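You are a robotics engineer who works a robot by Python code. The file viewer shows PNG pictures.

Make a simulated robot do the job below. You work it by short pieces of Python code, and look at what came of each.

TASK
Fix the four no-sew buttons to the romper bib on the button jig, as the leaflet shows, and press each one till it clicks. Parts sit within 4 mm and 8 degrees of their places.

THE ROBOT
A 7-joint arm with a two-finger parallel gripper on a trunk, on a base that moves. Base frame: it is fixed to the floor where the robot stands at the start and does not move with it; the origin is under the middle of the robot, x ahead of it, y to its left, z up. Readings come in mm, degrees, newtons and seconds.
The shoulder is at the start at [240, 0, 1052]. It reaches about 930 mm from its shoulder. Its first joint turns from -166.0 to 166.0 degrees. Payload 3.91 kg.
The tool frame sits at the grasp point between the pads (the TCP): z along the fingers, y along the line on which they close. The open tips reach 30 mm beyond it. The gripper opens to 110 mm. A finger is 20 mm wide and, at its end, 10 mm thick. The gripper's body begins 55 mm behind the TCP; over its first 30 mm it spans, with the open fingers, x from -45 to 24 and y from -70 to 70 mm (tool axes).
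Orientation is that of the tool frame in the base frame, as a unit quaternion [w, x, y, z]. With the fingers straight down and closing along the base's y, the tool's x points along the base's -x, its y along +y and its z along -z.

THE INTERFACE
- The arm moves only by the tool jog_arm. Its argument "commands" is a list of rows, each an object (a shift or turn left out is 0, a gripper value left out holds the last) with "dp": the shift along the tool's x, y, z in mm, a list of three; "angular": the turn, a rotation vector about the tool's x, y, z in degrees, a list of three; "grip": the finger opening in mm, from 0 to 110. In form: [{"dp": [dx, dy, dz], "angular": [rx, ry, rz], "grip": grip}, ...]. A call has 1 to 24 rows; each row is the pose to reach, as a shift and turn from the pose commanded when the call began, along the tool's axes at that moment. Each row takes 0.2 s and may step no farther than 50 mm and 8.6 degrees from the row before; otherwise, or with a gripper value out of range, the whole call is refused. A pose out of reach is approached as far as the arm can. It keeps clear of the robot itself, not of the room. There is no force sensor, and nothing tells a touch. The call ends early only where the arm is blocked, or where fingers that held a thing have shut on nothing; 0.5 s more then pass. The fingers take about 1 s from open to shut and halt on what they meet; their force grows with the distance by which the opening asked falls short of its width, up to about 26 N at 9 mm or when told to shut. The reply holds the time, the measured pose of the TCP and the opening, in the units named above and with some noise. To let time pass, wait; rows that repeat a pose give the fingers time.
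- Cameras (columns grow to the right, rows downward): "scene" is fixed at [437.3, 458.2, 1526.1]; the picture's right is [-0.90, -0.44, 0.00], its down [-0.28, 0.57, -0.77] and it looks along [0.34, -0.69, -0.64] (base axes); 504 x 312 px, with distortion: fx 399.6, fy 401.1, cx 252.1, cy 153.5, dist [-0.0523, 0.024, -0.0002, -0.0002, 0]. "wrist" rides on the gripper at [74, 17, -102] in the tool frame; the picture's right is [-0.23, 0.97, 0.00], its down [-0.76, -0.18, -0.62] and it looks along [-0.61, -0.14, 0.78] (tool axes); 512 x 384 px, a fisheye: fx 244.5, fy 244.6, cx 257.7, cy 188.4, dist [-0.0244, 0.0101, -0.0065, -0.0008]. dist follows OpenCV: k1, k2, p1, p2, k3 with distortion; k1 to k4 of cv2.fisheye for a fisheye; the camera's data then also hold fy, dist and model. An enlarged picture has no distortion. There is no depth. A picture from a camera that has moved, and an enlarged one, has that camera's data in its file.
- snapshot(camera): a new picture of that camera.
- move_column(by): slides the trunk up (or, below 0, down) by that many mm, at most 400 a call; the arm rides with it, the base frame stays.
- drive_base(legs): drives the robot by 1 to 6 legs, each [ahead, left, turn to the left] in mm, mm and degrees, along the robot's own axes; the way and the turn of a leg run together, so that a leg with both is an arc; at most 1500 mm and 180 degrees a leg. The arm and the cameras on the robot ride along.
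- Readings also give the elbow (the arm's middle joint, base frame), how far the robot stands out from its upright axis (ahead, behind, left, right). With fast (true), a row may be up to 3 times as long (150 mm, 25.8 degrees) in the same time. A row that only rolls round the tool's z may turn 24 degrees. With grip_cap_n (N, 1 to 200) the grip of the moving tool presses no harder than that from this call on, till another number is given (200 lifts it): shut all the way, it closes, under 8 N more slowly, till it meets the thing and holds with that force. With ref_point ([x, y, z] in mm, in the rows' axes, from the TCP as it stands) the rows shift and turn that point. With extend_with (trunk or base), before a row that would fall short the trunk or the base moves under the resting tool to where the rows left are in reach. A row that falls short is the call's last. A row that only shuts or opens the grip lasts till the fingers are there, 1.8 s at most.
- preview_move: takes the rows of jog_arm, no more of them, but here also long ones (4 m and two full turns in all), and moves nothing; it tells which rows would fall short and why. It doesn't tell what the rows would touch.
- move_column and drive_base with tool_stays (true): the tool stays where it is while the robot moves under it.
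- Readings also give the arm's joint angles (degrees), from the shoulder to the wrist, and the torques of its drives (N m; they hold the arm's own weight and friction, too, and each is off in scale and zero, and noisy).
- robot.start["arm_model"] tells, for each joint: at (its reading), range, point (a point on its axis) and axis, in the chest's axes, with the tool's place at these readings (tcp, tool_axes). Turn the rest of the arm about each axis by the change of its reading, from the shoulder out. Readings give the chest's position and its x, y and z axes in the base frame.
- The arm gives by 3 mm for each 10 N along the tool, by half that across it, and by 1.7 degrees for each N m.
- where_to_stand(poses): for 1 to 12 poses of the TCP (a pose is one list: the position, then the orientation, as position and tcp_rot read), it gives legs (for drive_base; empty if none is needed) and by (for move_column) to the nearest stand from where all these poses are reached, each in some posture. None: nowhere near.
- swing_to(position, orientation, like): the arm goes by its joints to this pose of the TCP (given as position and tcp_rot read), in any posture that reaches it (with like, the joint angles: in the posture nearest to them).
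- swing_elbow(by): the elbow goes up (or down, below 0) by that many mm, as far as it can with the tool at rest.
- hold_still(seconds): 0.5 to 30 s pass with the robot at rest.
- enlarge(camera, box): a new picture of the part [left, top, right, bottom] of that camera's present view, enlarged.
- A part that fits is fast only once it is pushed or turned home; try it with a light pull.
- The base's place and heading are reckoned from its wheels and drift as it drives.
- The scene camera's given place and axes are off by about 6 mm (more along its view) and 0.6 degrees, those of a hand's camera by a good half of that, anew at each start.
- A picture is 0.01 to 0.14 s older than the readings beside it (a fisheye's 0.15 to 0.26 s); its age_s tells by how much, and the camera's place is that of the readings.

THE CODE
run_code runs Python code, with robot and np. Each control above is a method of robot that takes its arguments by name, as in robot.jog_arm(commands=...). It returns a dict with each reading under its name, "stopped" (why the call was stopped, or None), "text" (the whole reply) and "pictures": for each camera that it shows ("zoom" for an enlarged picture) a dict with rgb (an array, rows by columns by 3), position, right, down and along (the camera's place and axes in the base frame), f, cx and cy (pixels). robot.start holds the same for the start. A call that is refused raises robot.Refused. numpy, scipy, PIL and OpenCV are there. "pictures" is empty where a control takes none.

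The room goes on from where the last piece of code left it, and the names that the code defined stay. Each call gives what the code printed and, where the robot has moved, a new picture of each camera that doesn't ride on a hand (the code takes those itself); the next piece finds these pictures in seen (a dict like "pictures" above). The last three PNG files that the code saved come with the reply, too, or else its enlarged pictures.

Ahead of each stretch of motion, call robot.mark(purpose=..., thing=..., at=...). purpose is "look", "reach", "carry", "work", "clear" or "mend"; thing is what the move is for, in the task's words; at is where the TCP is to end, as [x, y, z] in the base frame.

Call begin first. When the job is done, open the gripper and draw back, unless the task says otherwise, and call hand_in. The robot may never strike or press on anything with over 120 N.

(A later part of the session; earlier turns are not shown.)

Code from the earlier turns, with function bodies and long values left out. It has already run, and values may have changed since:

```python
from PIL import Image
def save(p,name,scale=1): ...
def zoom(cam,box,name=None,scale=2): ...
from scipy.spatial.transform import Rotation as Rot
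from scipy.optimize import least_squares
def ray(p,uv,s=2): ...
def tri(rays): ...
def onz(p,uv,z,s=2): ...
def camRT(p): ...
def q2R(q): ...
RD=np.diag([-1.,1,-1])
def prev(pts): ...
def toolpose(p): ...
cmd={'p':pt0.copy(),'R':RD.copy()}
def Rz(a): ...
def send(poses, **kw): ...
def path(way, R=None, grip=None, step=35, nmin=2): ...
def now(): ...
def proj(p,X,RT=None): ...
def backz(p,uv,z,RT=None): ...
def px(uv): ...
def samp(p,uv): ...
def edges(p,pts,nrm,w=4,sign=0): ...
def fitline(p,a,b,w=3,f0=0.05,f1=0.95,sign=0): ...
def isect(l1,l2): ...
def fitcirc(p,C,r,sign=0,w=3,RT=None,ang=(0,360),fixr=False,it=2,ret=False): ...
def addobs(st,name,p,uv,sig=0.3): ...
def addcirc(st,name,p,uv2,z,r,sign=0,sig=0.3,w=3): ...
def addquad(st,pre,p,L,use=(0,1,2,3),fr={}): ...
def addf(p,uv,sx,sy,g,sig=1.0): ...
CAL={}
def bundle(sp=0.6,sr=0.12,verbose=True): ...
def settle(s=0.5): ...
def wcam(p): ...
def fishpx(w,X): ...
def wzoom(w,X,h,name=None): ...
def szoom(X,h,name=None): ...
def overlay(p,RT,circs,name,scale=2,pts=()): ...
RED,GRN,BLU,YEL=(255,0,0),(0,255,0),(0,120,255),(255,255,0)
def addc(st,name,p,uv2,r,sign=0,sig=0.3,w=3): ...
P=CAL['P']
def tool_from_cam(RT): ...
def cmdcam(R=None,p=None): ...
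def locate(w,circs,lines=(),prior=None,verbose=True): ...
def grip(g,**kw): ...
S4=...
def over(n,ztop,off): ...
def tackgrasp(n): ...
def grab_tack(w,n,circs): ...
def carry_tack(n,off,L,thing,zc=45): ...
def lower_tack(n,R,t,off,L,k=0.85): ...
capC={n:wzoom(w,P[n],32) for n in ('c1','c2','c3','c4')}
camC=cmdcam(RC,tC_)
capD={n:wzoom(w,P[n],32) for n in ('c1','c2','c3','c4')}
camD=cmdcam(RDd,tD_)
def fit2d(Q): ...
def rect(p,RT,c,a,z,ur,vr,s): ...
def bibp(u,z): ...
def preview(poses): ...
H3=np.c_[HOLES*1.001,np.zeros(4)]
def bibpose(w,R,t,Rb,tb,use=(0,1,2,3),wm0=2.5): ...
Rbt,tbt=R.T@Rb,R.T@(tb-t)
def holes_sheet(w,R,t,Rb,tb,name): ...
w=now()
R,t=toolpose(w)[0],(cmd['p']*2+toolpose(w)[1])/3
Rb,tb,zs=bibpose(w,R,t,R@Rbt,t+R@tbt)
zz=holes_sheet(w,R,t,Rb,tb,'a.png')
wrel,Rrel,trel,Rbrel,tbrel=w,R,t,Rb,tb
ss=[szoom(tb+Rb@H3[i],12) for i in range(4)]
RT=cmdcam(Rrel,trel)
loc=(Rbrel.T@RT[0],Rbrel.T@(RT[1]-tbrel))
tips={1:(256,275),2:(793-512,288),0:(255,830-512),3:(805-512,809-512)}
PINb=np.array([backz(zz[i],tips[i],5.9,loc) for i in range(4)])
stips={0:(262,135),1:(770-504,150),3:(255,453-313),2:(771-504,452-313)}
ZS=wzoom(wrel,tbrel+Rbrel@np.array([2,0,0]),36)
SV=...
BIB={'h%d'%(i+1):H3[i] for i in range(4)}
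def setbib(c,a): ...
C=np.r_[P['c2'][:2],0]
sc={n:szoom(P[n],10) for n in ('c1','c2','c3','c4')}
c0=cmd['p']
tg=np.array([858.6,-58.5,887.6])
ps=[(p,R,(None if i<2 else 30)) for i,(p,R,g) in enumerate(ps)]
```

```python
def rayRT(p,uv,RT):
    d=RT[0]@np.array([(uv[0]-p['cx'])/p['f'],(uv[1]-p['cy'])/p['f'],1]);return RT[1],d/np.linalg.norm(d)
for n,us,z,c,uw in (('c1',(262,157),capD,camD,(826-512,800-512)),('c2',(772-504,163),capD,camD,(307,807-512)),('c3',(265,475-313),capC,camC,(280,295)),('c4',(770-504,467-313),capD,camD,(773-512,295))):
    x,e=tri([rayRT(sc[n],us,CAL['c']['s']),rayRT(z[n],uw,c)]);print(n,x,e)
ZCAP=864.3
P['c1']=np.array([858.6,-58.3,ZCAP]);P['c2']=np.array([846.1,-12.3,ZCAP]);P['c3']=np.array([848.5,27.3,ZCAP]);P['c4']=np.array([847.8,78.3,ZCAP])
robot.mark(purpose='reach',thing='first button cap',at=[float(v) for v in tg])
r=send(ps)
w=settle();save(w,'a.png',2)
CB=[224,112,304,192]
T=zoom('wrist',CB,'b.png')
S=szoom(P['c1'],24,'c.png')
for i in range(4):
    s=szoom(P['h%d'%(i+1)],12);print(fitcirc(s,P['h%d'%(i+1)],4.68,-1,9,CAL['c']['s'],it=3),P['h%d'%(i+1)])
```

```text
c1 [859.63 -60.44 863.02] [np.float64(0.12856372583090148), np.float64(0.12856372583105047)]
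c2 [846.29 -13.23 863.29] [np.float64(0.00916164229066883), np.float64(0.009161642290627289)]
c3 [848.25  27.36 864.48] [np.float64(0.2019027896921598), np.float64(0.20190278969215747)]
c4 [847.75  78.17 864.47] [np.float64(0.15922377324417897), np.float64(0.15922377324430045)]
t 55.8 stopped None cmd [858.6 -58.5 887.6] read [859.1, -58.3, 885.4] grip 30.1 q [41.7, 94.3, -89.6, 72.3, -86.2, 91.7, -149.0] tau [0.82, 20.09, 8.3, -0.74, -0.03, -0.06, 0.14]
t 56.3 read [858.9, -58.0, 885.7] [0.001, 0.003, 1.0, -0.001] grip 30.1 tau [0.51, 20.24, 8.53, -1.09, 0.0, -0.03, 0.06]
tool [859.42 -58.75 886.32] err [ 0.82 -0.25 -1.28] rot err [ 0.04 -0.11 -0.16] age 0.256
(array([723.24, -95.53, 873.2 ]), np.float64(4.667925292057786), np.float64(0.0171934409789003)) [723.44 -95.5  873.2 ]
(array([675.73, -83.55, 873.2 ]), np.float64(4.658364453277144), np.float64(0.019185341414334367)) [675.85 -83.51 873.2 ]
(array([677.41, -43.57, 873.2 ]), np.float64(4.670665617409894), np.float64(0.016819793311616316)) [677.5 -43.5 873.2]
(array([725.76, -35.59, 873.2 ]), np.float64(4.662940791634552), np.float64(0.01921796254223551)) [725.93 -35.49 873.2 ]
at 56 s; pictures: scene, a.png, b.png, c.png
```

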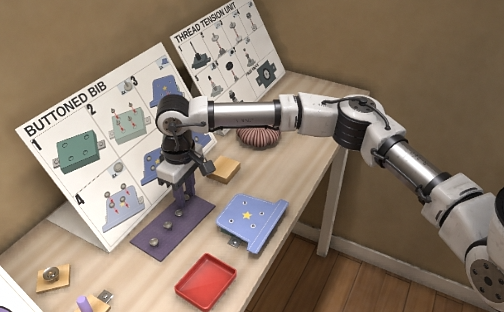

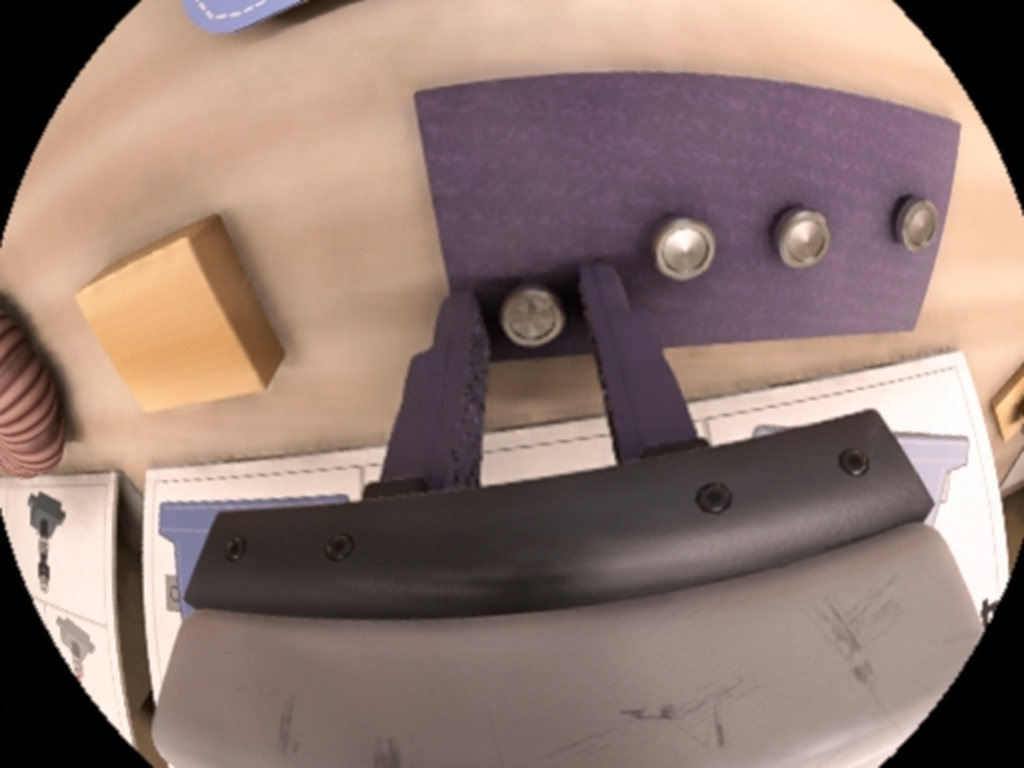

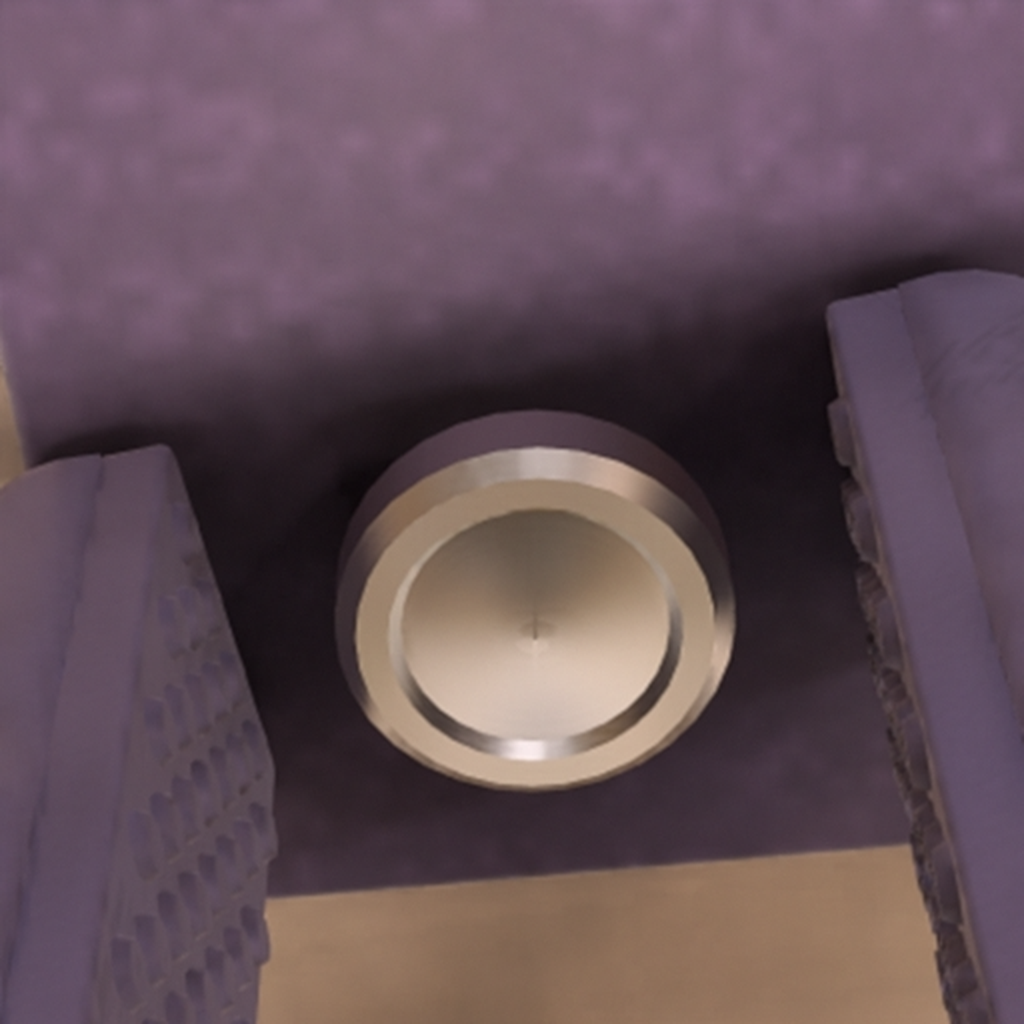

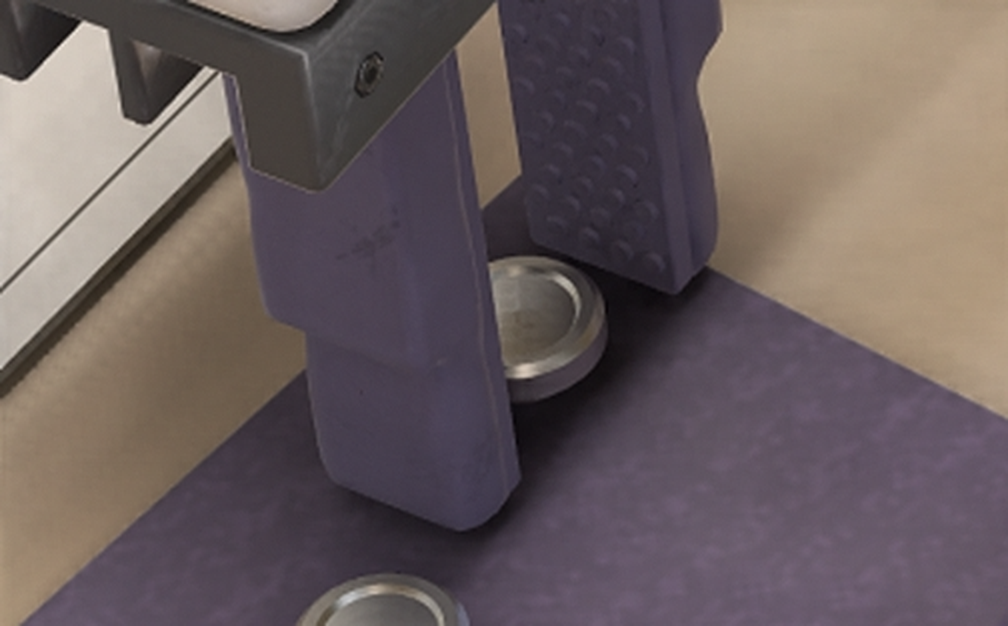

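```python
R,t=locate(w,[],[('m2','m3',0.05,0.45),('m2','m3',0.5,0.95),('m3','m4',0.1,0.9),('m2','m1',0.1,0.55),('m1','m4',0.45,0.95)],prior=[859.0,-58.4,886.3])
RT=cmdcam(R,t)
def capfit(T,C0,RT,w=8):
    C,r1,e1=fitcirc(T,C0,6.97,0,w,RT,it=3)
    C2,r2,e2=fitcirc(T,C,8.47,-1,3,RT,it=3)
    C,r1,e1=fitcirc(T,C2,6.97,0,2.5,RT,it=3)
    print('cap',C,round(r1,3),round(e1,3),C2,round(r2,3),round(e2,3));return (C+C2)/2,(r1+r2)
C,rs=capfit(T,backz(T,px((535,634)),ZCAP,RT),RT,3)
for n in ('c2','c3'):
    z=wzoom(w,P[n],32);capfit(z,P[n],RT)
C1s,_=capfit(sc['c1'],C,CAL['c']['s'],3)
x,e=tri([rayRT(sc['c1'],proj(sc['c1'],C1s,CAL['c']['s']),CAL['c']['s']),rayRT(T,proj(T,C,RT),RT)]);print('tri',x,e)
print('cap in tool',R.T@(C-t))
overlay(T,RT,[(C,8.47,RED),(C,6.97,RED),(C-[0,0,1.2],9.5,GRN),(C-[0,0,5],9.5,BLU)],'a.png')
pts=[(t+R@np.array([sx*9.73,sy*(15.05+0.95),30]),GRN) for sx in(1,-1) for sy in (1,-1)]
overlay(S,CAL['c']['s'],[(C,8.47,RED),(C-[0,0,5],9.5,BLU)],'b.png',pts=pts)
```

```text
res mm [('m2m3', [-0.02, 0.05]), ('m2m3', [0.04, 0.26]), ('m3m4', [-0.02, -0.27]), ('m2m1', [0.1, 0.05]), ('m1m4', [-0.33, -0.33])]
located [859.38 -58.84 886.54] minus cmd [ 0.78 -0.34 -1.06] rot [ 0.11 -0.05 -0.17]
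cap [859.67 -59.04 864.3 ] 6.919 0.034 [859.62 -59.03 864.3 ] 8.494 0.014
cap [846.62 -12.19 864.3 ] 6.907 0.044 [846.54 -12.23 864.3 ] 8.497 0.012
cap [849.    27.63 864.3 ] 6.955 0.025 [848.97  27.61 864.3 ] 8.504 0.019
cap [859.16 -59.21 864.3 ] 6.675 0.154 [859.27 -59.   864.3 ] 8.787 0.115
tri [859.3  -59.01 864.51] [np.float64(0.1839192259465558), np.float64(0.18391922594685453)]
cap in tool [-0.24 -0.24 22.24]
at 56 s; pictures: a.png, b.png
```

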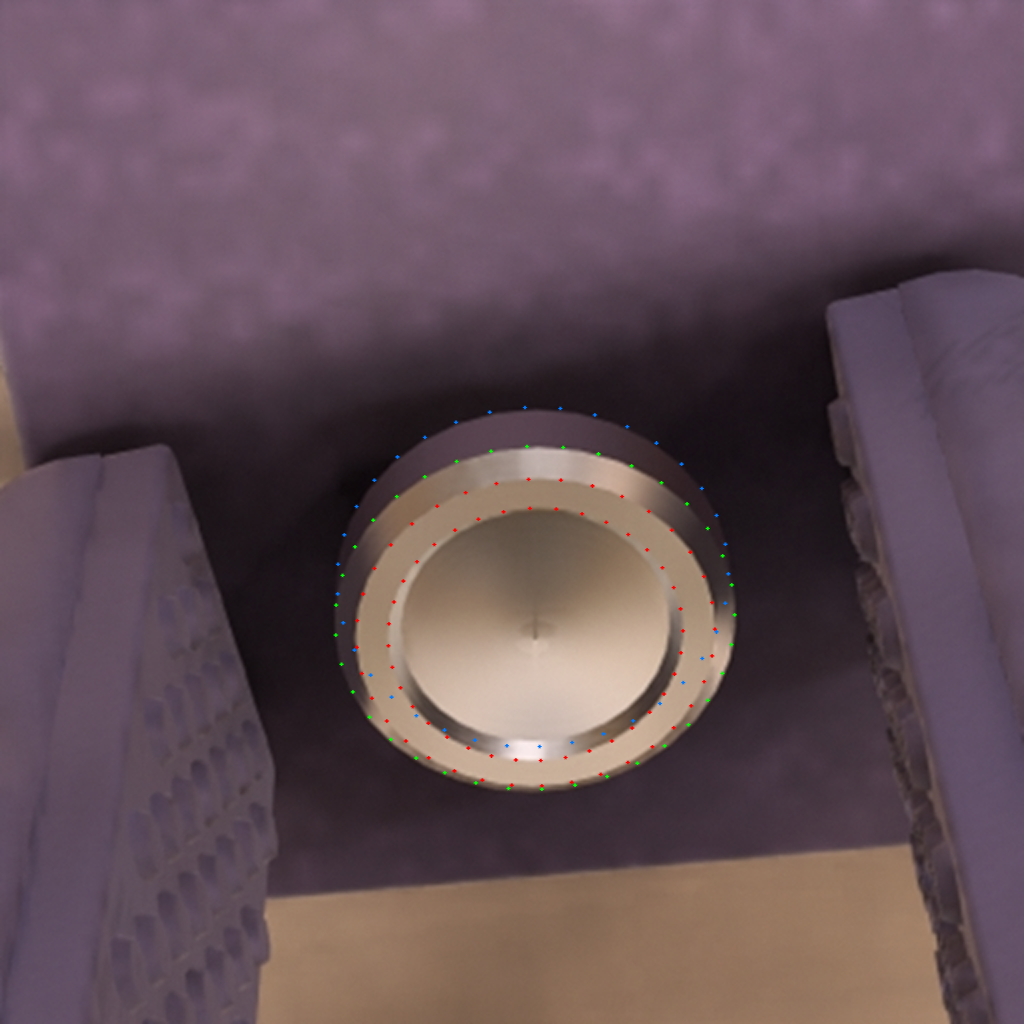

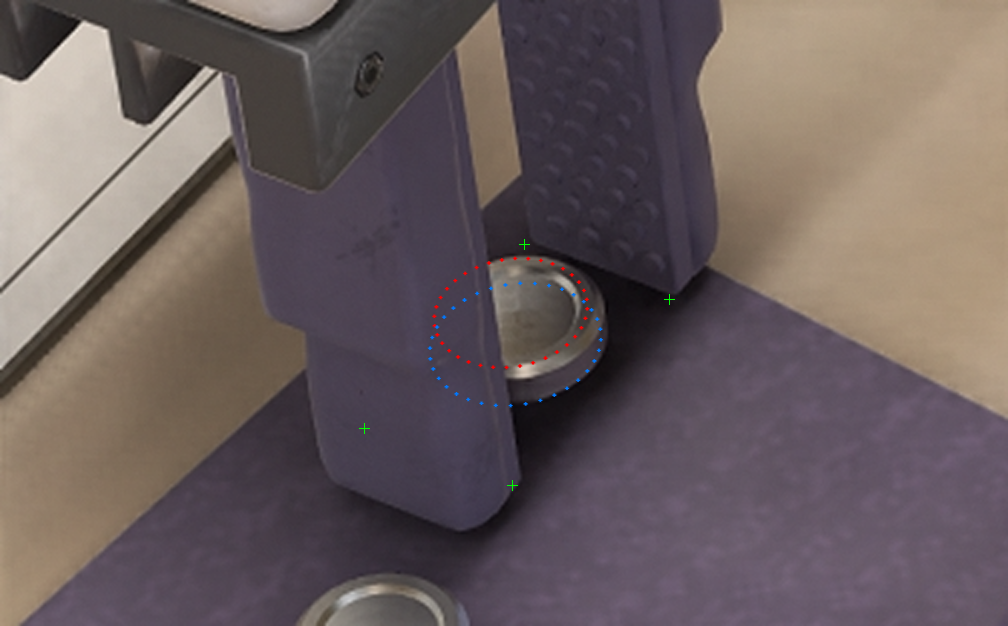

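```python
TOOLF=(RD@CAL['Rm'],RD@CAL['tm'])   # tool frame turned so that z is up
def cap_in_tool(o0,name=None):
    T=zoom('wrist',CB);C=RD@np.array(o0,float)
    # coarse search on the ring
    th=np.radians(np.arange(0,360,6));u=np.stack([np.cos(th),np.sin(th),0*th],1);best=None
    for dx in np.arange(-2,2.01,0.1):
        for dy in np.arange(-1.5,1.51,0.1):
            c=C+[dx,dy,0];I=[samp(T,proj(T,c+r*u,TOOLF)).sum(1) for r in (8.3,8.7,7.15,6.8)]
            s=np.minimum(np.abs(I[0]-I[1]),100).mean()+np.minimum(np.abs(I[2]-I[3]),100).mean()-2*np.abs(I[0]-I[2]).mean()
            if best is None or s>best[0]: best=(s,c)
    C,rr,e=fitcirc(T,best[1],8.49,-1,2.5,TOOLF,it=3)
    Cd=TOOLF[1]+(C-TOOLF[1])*8.494/rr
    print('cap in tool',RD.T@C,'r',round(rr,3),'fit',round(e,3),'by size',RD.T@Cd)
    if name: overlay(T,TOOLF,[(C,rr,RED),(C-[0,0,5],9.5,BLU)],name)
    return RD.T@C,RD.T@Cd
STAR=[('s%d'%k,'s%d'%((k+1)%10),0.2,0.8) for k in range(10)]
oc=np.array([-0.2,0,22.24])
r=grip(0)
assert 15<r['grip_width']<20
HC=9.3
def capover(n,zbot,oc): return np.r_[P[n][:2],zbot+HC]-RD@oc
tg=capover('n2',881.5,oc)
robot.mark(purpose='carry',thing='first button cap',at=[float(v) for v in capover('n2',873.2,oc)])
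c0=cmd['p']
r=send(path([c0+[0,0,55],c0+[-10,0,55],tg+[0,0,32],tg],step=40))
w=settle();save(w,'a.png',2)
oc,ocd=cap_in_tool(oc,'b.png')
S=szoom(P['n2'],24,'c.png')
```

```text
t 57.0 stopped None cmd [858.6 -58.5 887.6] read [858.9, -58.0, 885.7] grip 18.2 q [41.7, 94.3, -89.6, 72.4, -86.2, 91.7, -149.4] tau [0.68, 19.71, 8.51, -1.12, -0.08, -0.06, 0.08]
t 59.2 stopped None cmd [674.78 -82.93 913.04] read [674.5, -82.4, 914.4] grip 18.1 q [68.7, 96.6, -84.1, 114.8, -81.6, 92.6, -133.5] tau [0.33, 14.06, 8.28, -1.42, -0.11, -0.14, 0.07]
t 59.7 read [674.5, -82.1, 914.2] [0.001, -0.002, 1.0, 0.0] grip 18.1 tau [0.83, 14.8, 8.9, -1.8, -0.07, -0.04, 0.07]
tool [675.24 -81.5  912.77] err [ 0.46  1.43 -0.27] rot err [-0.    0.01  0.25] age 0.248
cap in tool [ 0.16  0.04 22.24] r 8.455 fit 0.13 by size [-0.18 -0.02 22.79]
at 60 s; pictures: scene, a.png, b.png, c.png
```

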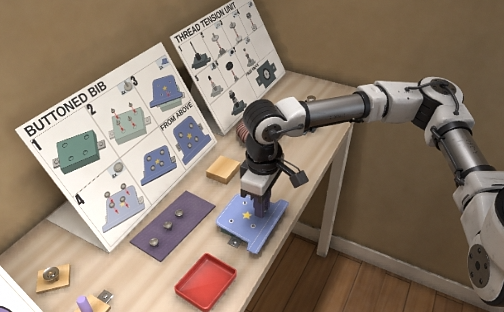

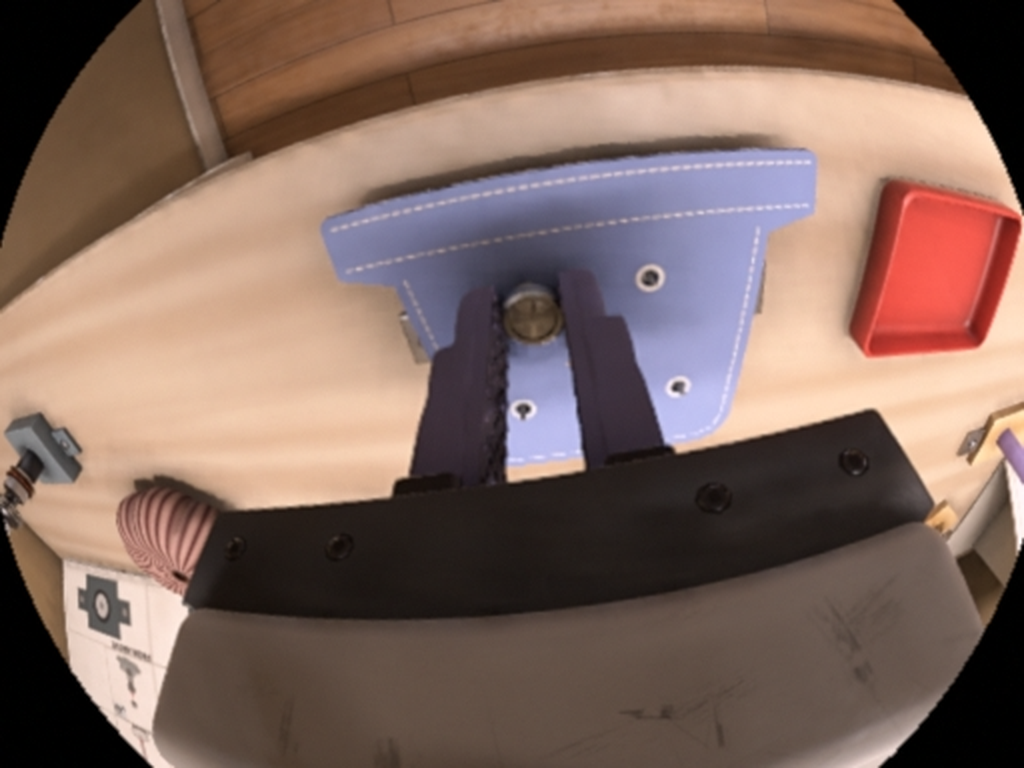

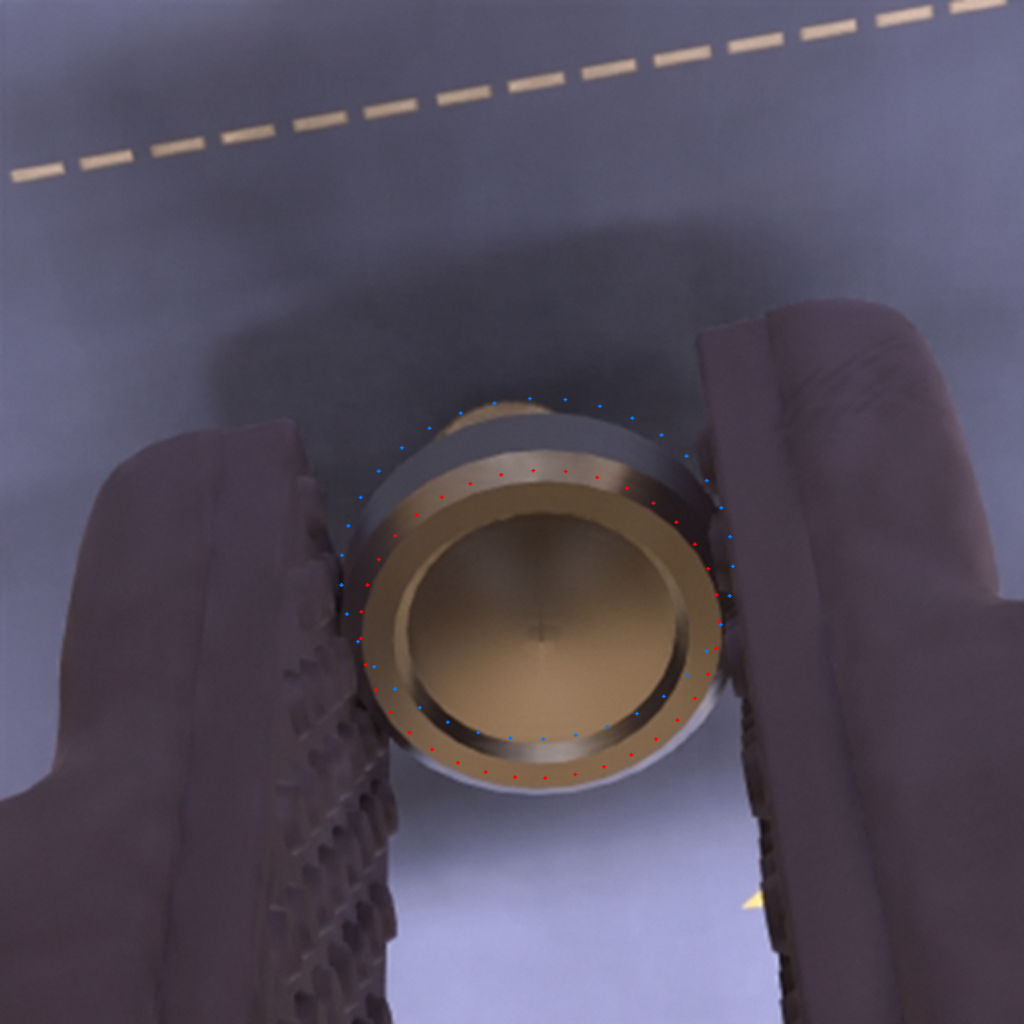

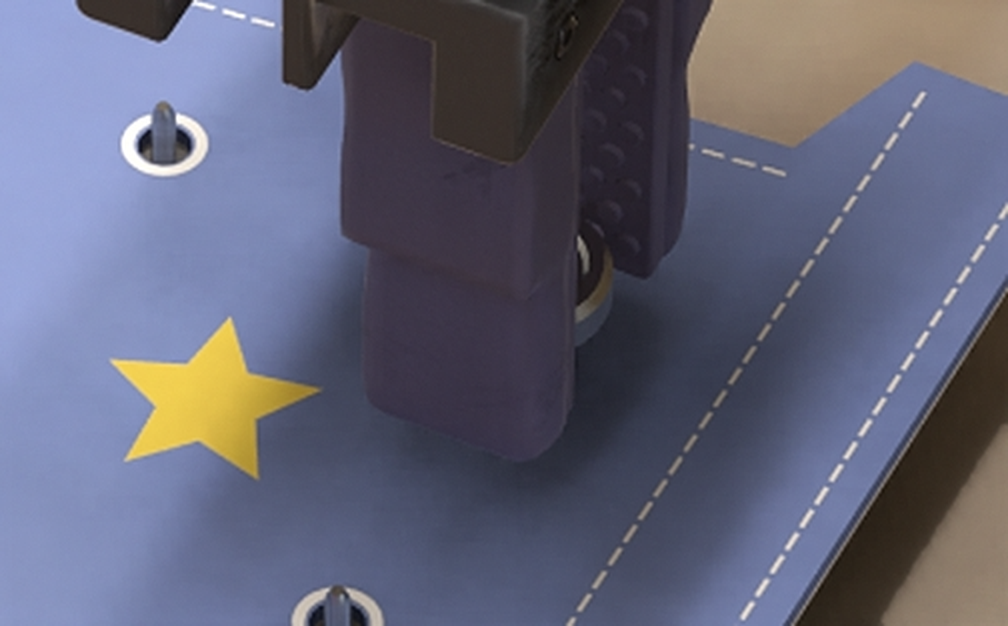

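```python
def ringfit(T,C,RT,rng=2.0,ang=(0,360)):
    C=np.array(C,float)
    th=np.radians(np.linspace(ang[0],ang[1],72,endpoint=False));u=np.stack([np.cos(th),np.sin(th),0*th],1)
    ring=np.concatenate([r*u for r in (7.12,7.5,8.0,8.37)])
    g=np.arange(-rng,rng+.01,0.08);G=np.stack(np.meshgrid(g,g,[0.]),-1).reshape(-1,3)
    I=samp(T,proj(T,C+G[:,None,:]+ring[None],RT))
    dev=np.linalg.norm(I-np.median(I,1,keepdims=True),axis=2)/np.linalg.norm(np.median(I,1),axis=1)[:,None]
    k=np.minimum(dev,0.25).mean(1).argmin();C=C+G[k]
    rs=np.arange(6.4,9.2,0.02);i0=np.argmin(np.abs(rs-7.75))
    I=samp(T,proj(T,C+rs[None,:,None]*u[:,None,:],RT))
    gr=np.linalg.norm(np.gradient(I,axis=1),axis=2)
    mo=(rs>8.25)&(rs<8.75);mi=(rs>6.75)&(rs<7.25)
    Eo=C+rs[mo][gr[:,mo].argmax(1)][:,None]*u;Ei=C+rs[mi][gr[:,mi].argmax(1)][:,None]*u
    f=lambda c:np.r_[np.hypot(Eo[:,0]-c[0],Eo[:,1]-c[1])-c[2],np.hypot(Ei[:,0]-c[0],Ei[:,1]-c[1])-c[3]]
    o=least_squares(f,[C[0],C[1],8.49,6.96],loss='cauchy',f_scale=0.03)
    C[:2]=o.x[:2];return C,o.x[2],o.x[3],np.median(np.abs(o.fun))
def cap_in_tool(o0,name=None,T=None):
    T=zoom('wrist',CB) if T is None else T
    C,ro,ri,e=ringfit(T,RD@np.array(o0,float),TOOLF)
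    print('cap in tool',RD.T@C,'r',round(ro,3),round(ri,3),'mean',round((ro+ri)/2,3),'fit',round(e,3))
    if name: overlay(T,TOOLF,[(C,ro,RED),(C-[0,0,5],9.5,BLU)],name)
    return RD.T@C
cap_in_tool([0,0,22.24],T=T)
oc=cap_in_tool([0,0,22.24])
L_n2=(['h1','h3','h4'],[('la','lb',0.05,0.45),('la','lb',0.6,0.95),('ra','rb',0.02,0.14)])
R,t=locate(w,*L_n2)
T=zoom('wrist',CB);RT=cmdcam(R,t)
bot=t+R@(oc+[0,0,HC]);print('cap bottom',bot,'pin',P['n2'],'diff',bot-P['n2'])
overlay(T,RT,[(t+R@oc,8.49,RED),(P['h2'],4.68,GRN)],'a.png')
pts=[(t+R@np.array([sx*9.73,sy*(9.05+0.95),30]),GRN) for sx in(1,-1) for sy in (1,-1)]
overlay(S,CAL['c']['s'],[(t+R@oc,8.47,RED),(t+R@oc-[0,0,5],9.5,BLU),(P['h1'],4.68,YEL)],'b.png',pts=pts)
```

```text
cap in tool [-0.23 -0.25 22.24] r 8.48 6.941 mean 7.71 fit 0.023
cap in tool [-0.46  0.   22.24] r 8.512 6.96 mean 7.736 fit 0.026
res mm [('h1', [-0.04, 0.01], 4.68), ('h3', [0.01, -0.02], 4.65), ('h4', [0.04, 0.03], 4.67), ('lalb', [0.06, 0.04]), ('lalb', [-0.0, 0.0]), ('rarb', [-0.03, -0.03])]
located [674.6  -82.17 912.78] minus cmd [-0.17  0.75 -0.26] rot [-0.01 -0.04  0.24]
cap bottom [675.09 -82.17 881.24] pin [674.98 -82.93 879.1 ] diff [0.11 0.76 2.14]
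at 60 s; pictures: a.png, b.png
```

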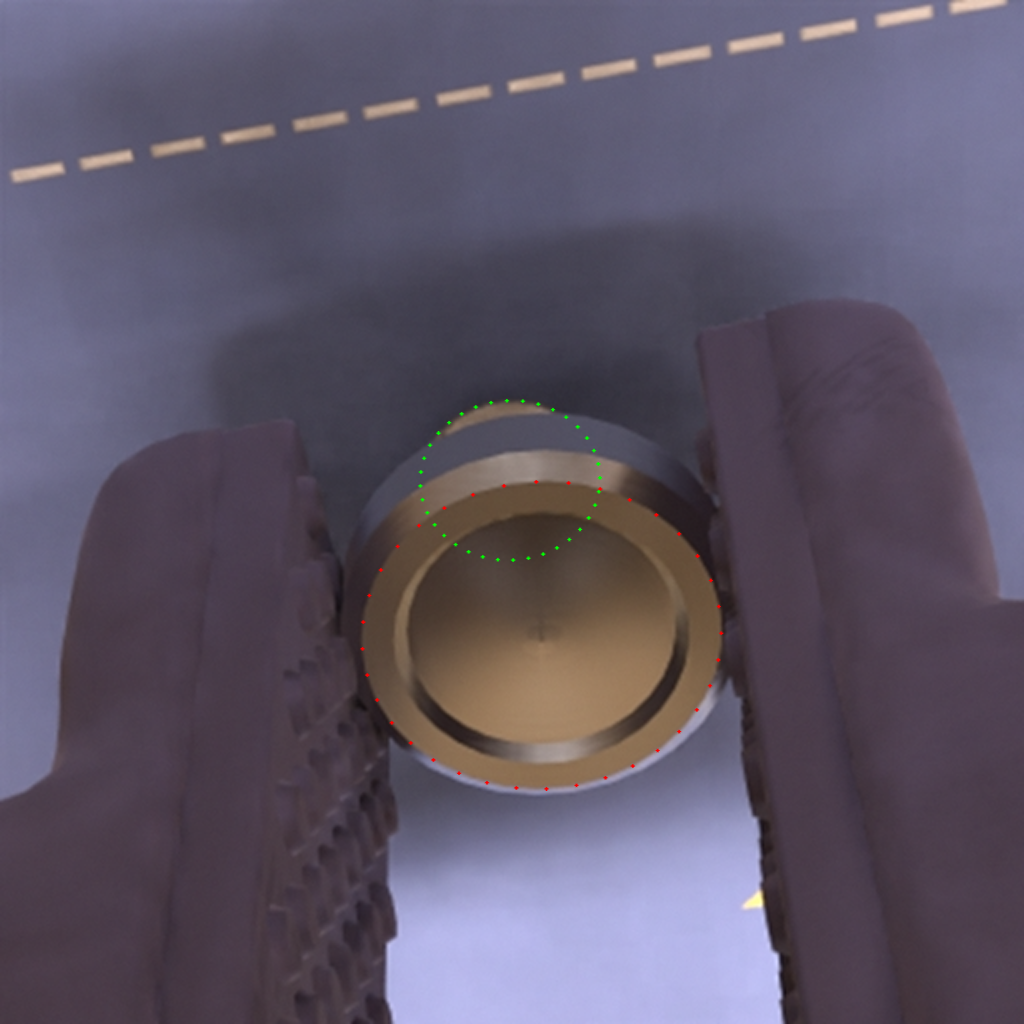

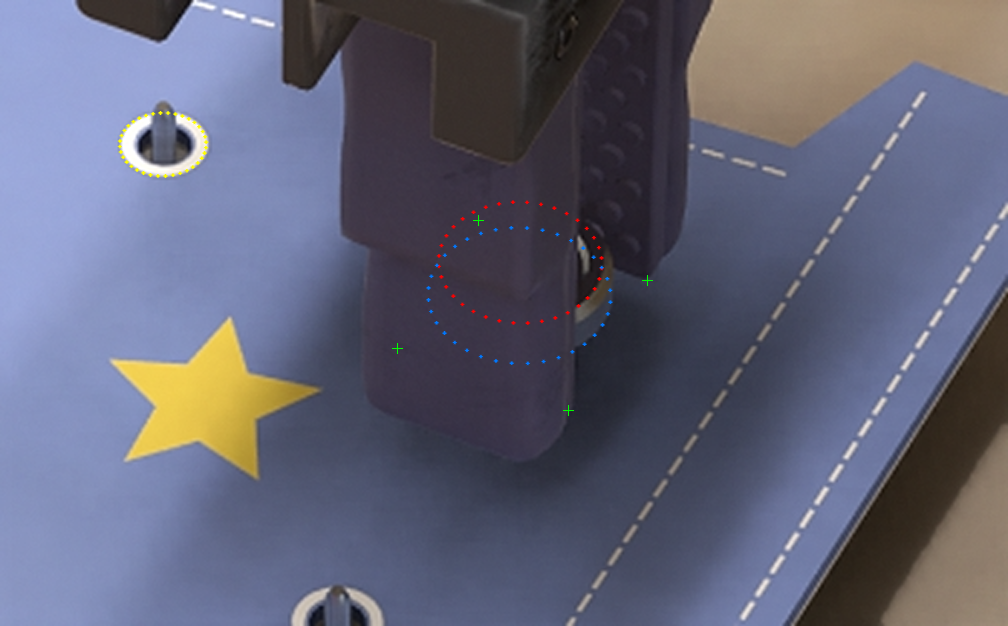

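```python
oc=np.array([-0.27,0,21.93])
def state(n,L,name='b.png'):
    w=settle()
    R,t=locate(w,*L,prior=(np.array(LAST['position'])+toolpose(w)[1])/2)
    o=cap_in_tool(oc,name)
    top=t+R@o;print('cap top',top,'bottom above bib',top[2]-HC-873.2,'xy to pin',(top-P[n])[:2])
    return w,R,t,o
def settle(s=0.5):
    global LAST
    r=robot.hold_still(seconds=s);LAST=r;print('t',r['clock'],'read',r['position'],r['tcp_rot'],'grip',r['grip_width'],'tau',r['joint torques']);return now()
bot=t+R@(oc+[0,0,HC]);d=np.r_[P['n2'][:2],875.0]-bot;d[:2]*=0.85;print(d)
r=send(path([cmd['p']+[d[0],d[1],-0.5],cmd['p']+[d[0],d[1],-2],cmd['p']+d],step=2.8))
w,R,t,o=state('n2',L_n2)
S=szoom(P['n2'],24,'c.png')
```

```text
[ 0.07 -0.64 -6.55]
t 60.8 stopped None cmd [674.84 -83.57 906.49] read [675.7, -83.6, 905.9] grip 18.1 q [68.7, 96.1, -84.9, 114.9, -82.4, 92.1, -133.6] tau [0.88, 14.17, 8.41, -1.16, -0.08, -0.08, 0.02]
t 61.3 read [675.7, -83.5, 905.9] [0.001, -0.002, 1.0, 0.0] grip 18.1 tau [0.9, 14.66, 8.3, -1.51, 0.0, -0.01, 0.03]
tool [675.76 -84.47 906.48] err [ 0.92 -0.9  -0.02] rot err [-0.04 -0.06  0.24] age 0.252
res mm [('h1', [-0.02, 0.02], 4.67), ('h3', [-0.01, -0.04], 4.65), ('h4', [0.03, 0.03], 4.67), ('lalb', [0.02, 0.02]), ('lalb', [-0.0, 0.02]), ('rarb', [-0.03, -0.03])]
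located [675.15 -82.9  906.42] minus cmd [ 0.3   0.67 -0.08] rot [-0.04 -0.12  0.25]
cap in tool [-0.27  0.04 21.93] r 8.492 6.937 mean 7.714 fit 0.028
cap top [675.47 -82.87 884.49] bottom above bib 1.988366440436721 xy to pin [0.49 0.05]
at 61 s; pictures: scene, b.png, c.png
```

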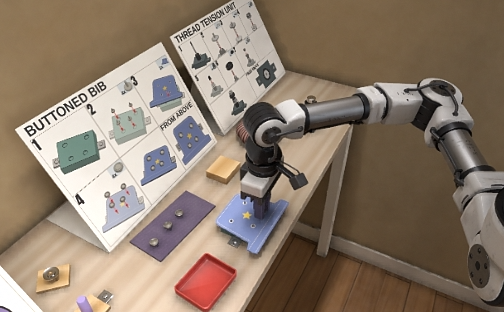

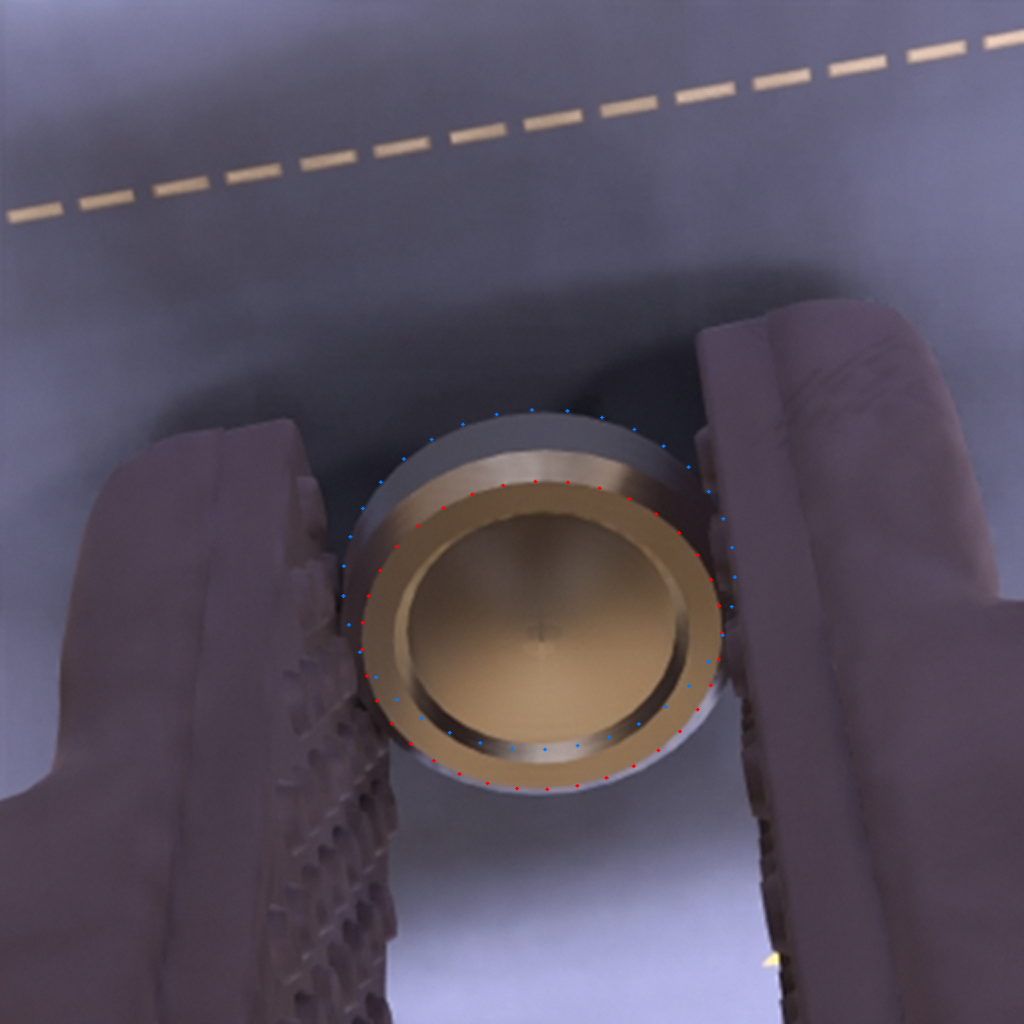

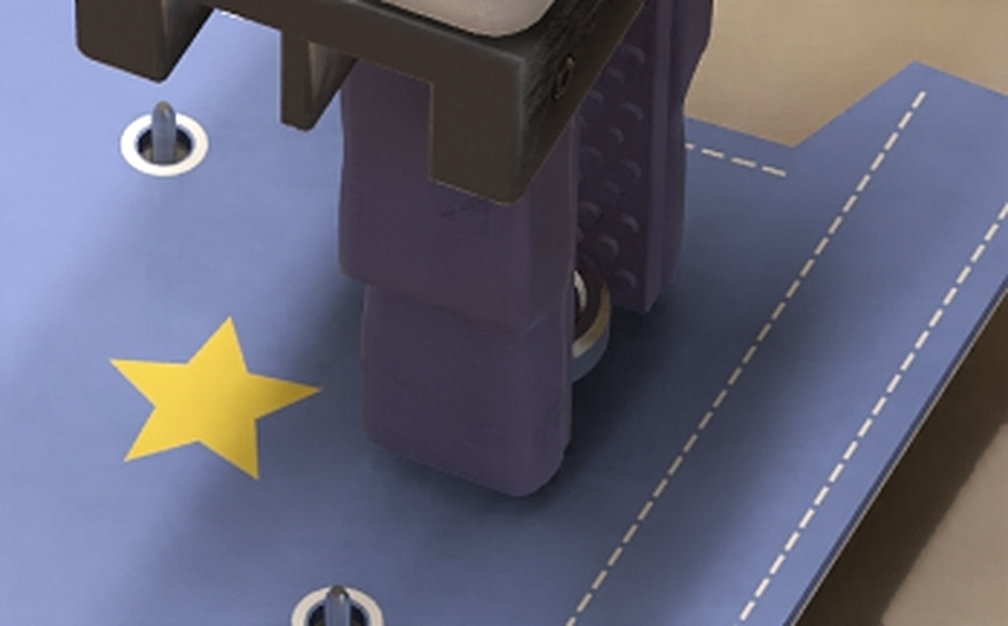

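```python
AM=robot.start['arm_model']
def jac(q):
    pts=np.array(AM['point'],float);ax=np.array(AM['axis'],float);tcp=np.array(AM['tcp'],float)
    for i in range(7):
        Ri=Rot.from_rotvec(ax[i]*np.radians(q[i]-AM['at'][i])).as_matrix()
        pts[i+1:]=(pts[i+1:]-pts[i])@Ri.T+pts[i];ax[i+1:]=ax[i+1:]@Ri.T;tcp=Ri@(tcp-pts[i])+pts[i]
    return np.cross(ax,tcp-[0,0,25]-pts)/1000
def force(r,r0):
    J=jac(r['joint angles']);dt=np.array(r['joint torques'])-np.array(r0['joint torques']);W=np.array([1,1,1,1,4,4,4.])
    return np.linalg.lstsq(J*W[:,None],-dt*W,rcond=None)[0]
FREE=LAST
robot.mark(purpose='work',thing='first button cap',at=[float(v) for v in cmd['p']-[0,0,2]])
r=send(path([cmd['p']+[-0.2,0,-8]],step=3))
w,R,t,o=state('n2',L_n2);print('force on the hand',force(LAST,FREE))
S=szoom(P['n2'],24,'c.png')
```

```text
t 62.4 stopped None cmd [674.64 -83.57 898.49] read [675.9, -83.6, 904.6] grip 18.2 q [68.8, 95.9, -85.1, 115.1, -82.8, 91.8, -133.5] tau [0.87, 11.06, 3.47, -0.96, -0.22, -0.24, 0.07]
t 62.9 read [675.9, -83.6, 904.3] [0.003, -0.002, 1.0, -0.002] grip 18.1 tau [0.63, 11.68, 4.05, -1.34, -0.11, -0.17, 0.1]
tool [674.72 -83.21 903.32] err [0.08 0.36 4.82] rot err [-0.08 -0.32  0.26] age 0.256
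res mm [('h1', [-0.02, 0.01], 4.68), ('h3', [-0.02, -0.02], 4.65), ('h4', [0.04, 0.02], 4.67), ('lalb', [-0.0, -0.02]), ('lalb', [0.02, 0.02]), ('rarb', [-0.02, -0.03])]
located [674.62 -83.11 904.35] minus cmd [-0.03  0.46  5.85] rot [-0.06 -0.35  0.26]
cap in tool [-0.6  -0.01 21.93] r 8.52 6.933 mean 7.726 fit 0.041
cap top [675.35 -83.14 882.42] bottom above bib -0.07827506745832125 xy to pin [ 0.37 -0.21]
force on the hand [-0.93 -0.2  12.08]
at 63 s; pictures: scene, b.png, c.png
```

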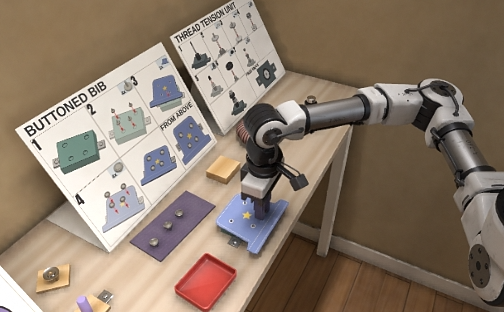

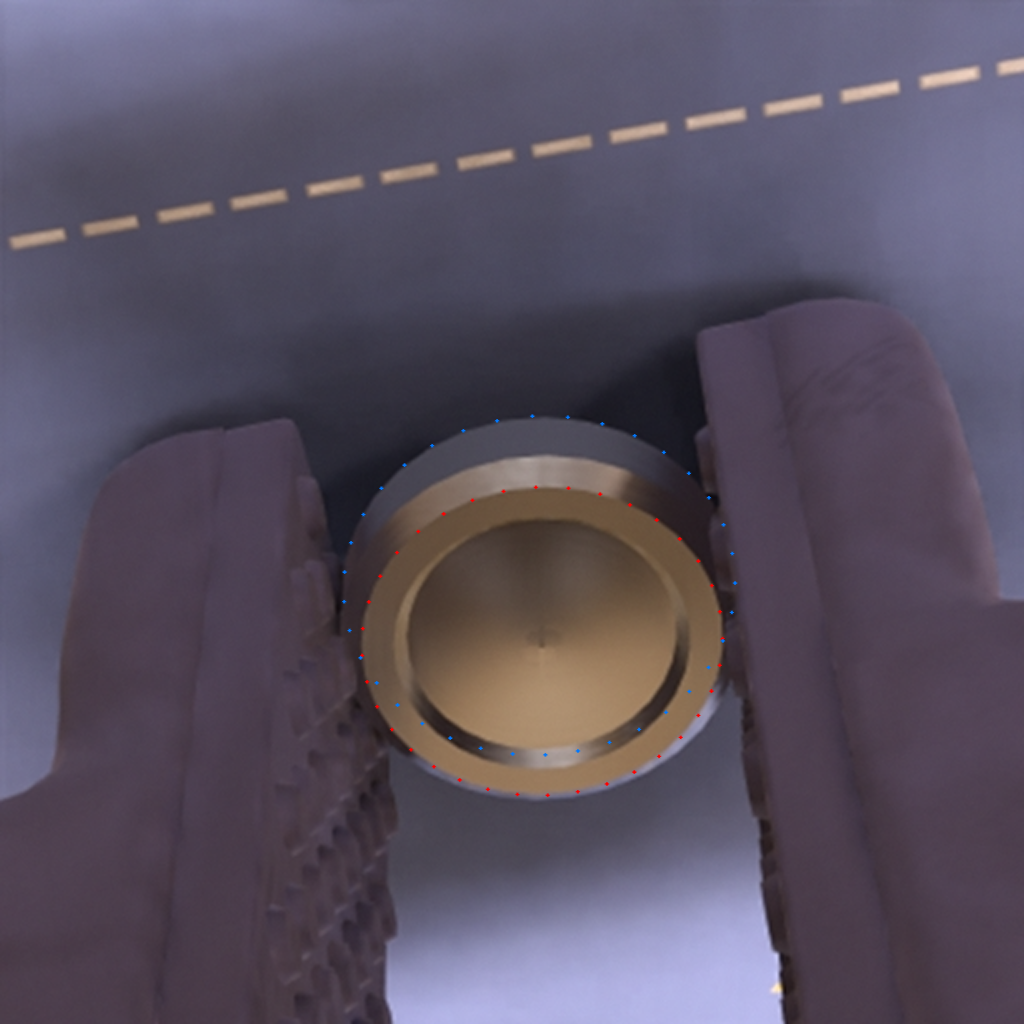

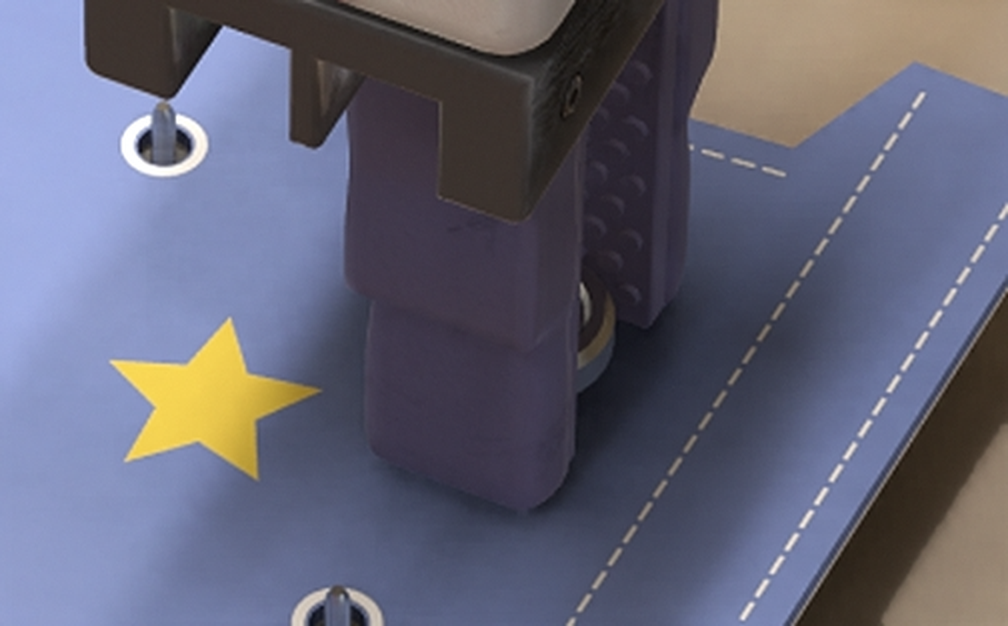

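```python
r=send(path([cmd['p']+[0,0,-5]],step=3))
w,R,t,o=state('n2',L_n2);print('force on the hand',force(LAST,FREE))
S=szoom(P['n2'],24,'c.png')
```

```text
t 63.8 stopped None cmd [674.64 -83.57 893.49] read [675.4, -82.1, 902.6] grip 18.1 q [68.7, 95.8, -85.4, 115.1, -83.1, 91.6, -133.5] tau [0.33, 9.12, -0.38, -0.94, -0.19, -0.3, 0.08]
t 64.3 read [675.4, -82.1, 902.6] [0.002, -0.001, 1.0, -0.001] grip 18.1 tau [0.3, 9.25, 0.19, -0.79, -0.1, -0.22, 0.03]
tool [674.94 -82.27 903.45] err [0.3  1.3  9.96] rot err [-0.06 -0.43  0.34] age 0.226
res mm [('h1', [-0.03, -0.0], 4.68), ('h3', [-0.01, -0.02], 4.66), ('h4', [0.02, 0.03], 4.68), ('lalb', [-0.02, -0.02]), ('lalb', [0.01, 0.03]), ('rarb', [-0.03, -0.04])]
located [674.59 -83.15 903.1 ] minus cmd [-0.05  0.41  9.61] rot [-0.02 -0.45  0.26]
cap in tool [-1.34 -0.15 21.93] r 8.585 7.038 mean 7.812 fit 0.03
cap top [676.1  -83.31 881.18] bottom above bib -1.315072329192958 xy to pin [ 1.13 -0.38]
force on the hand [-1.11 -0.46 22.47]
at 64 s; pictures: scene, b.png, c.png
```

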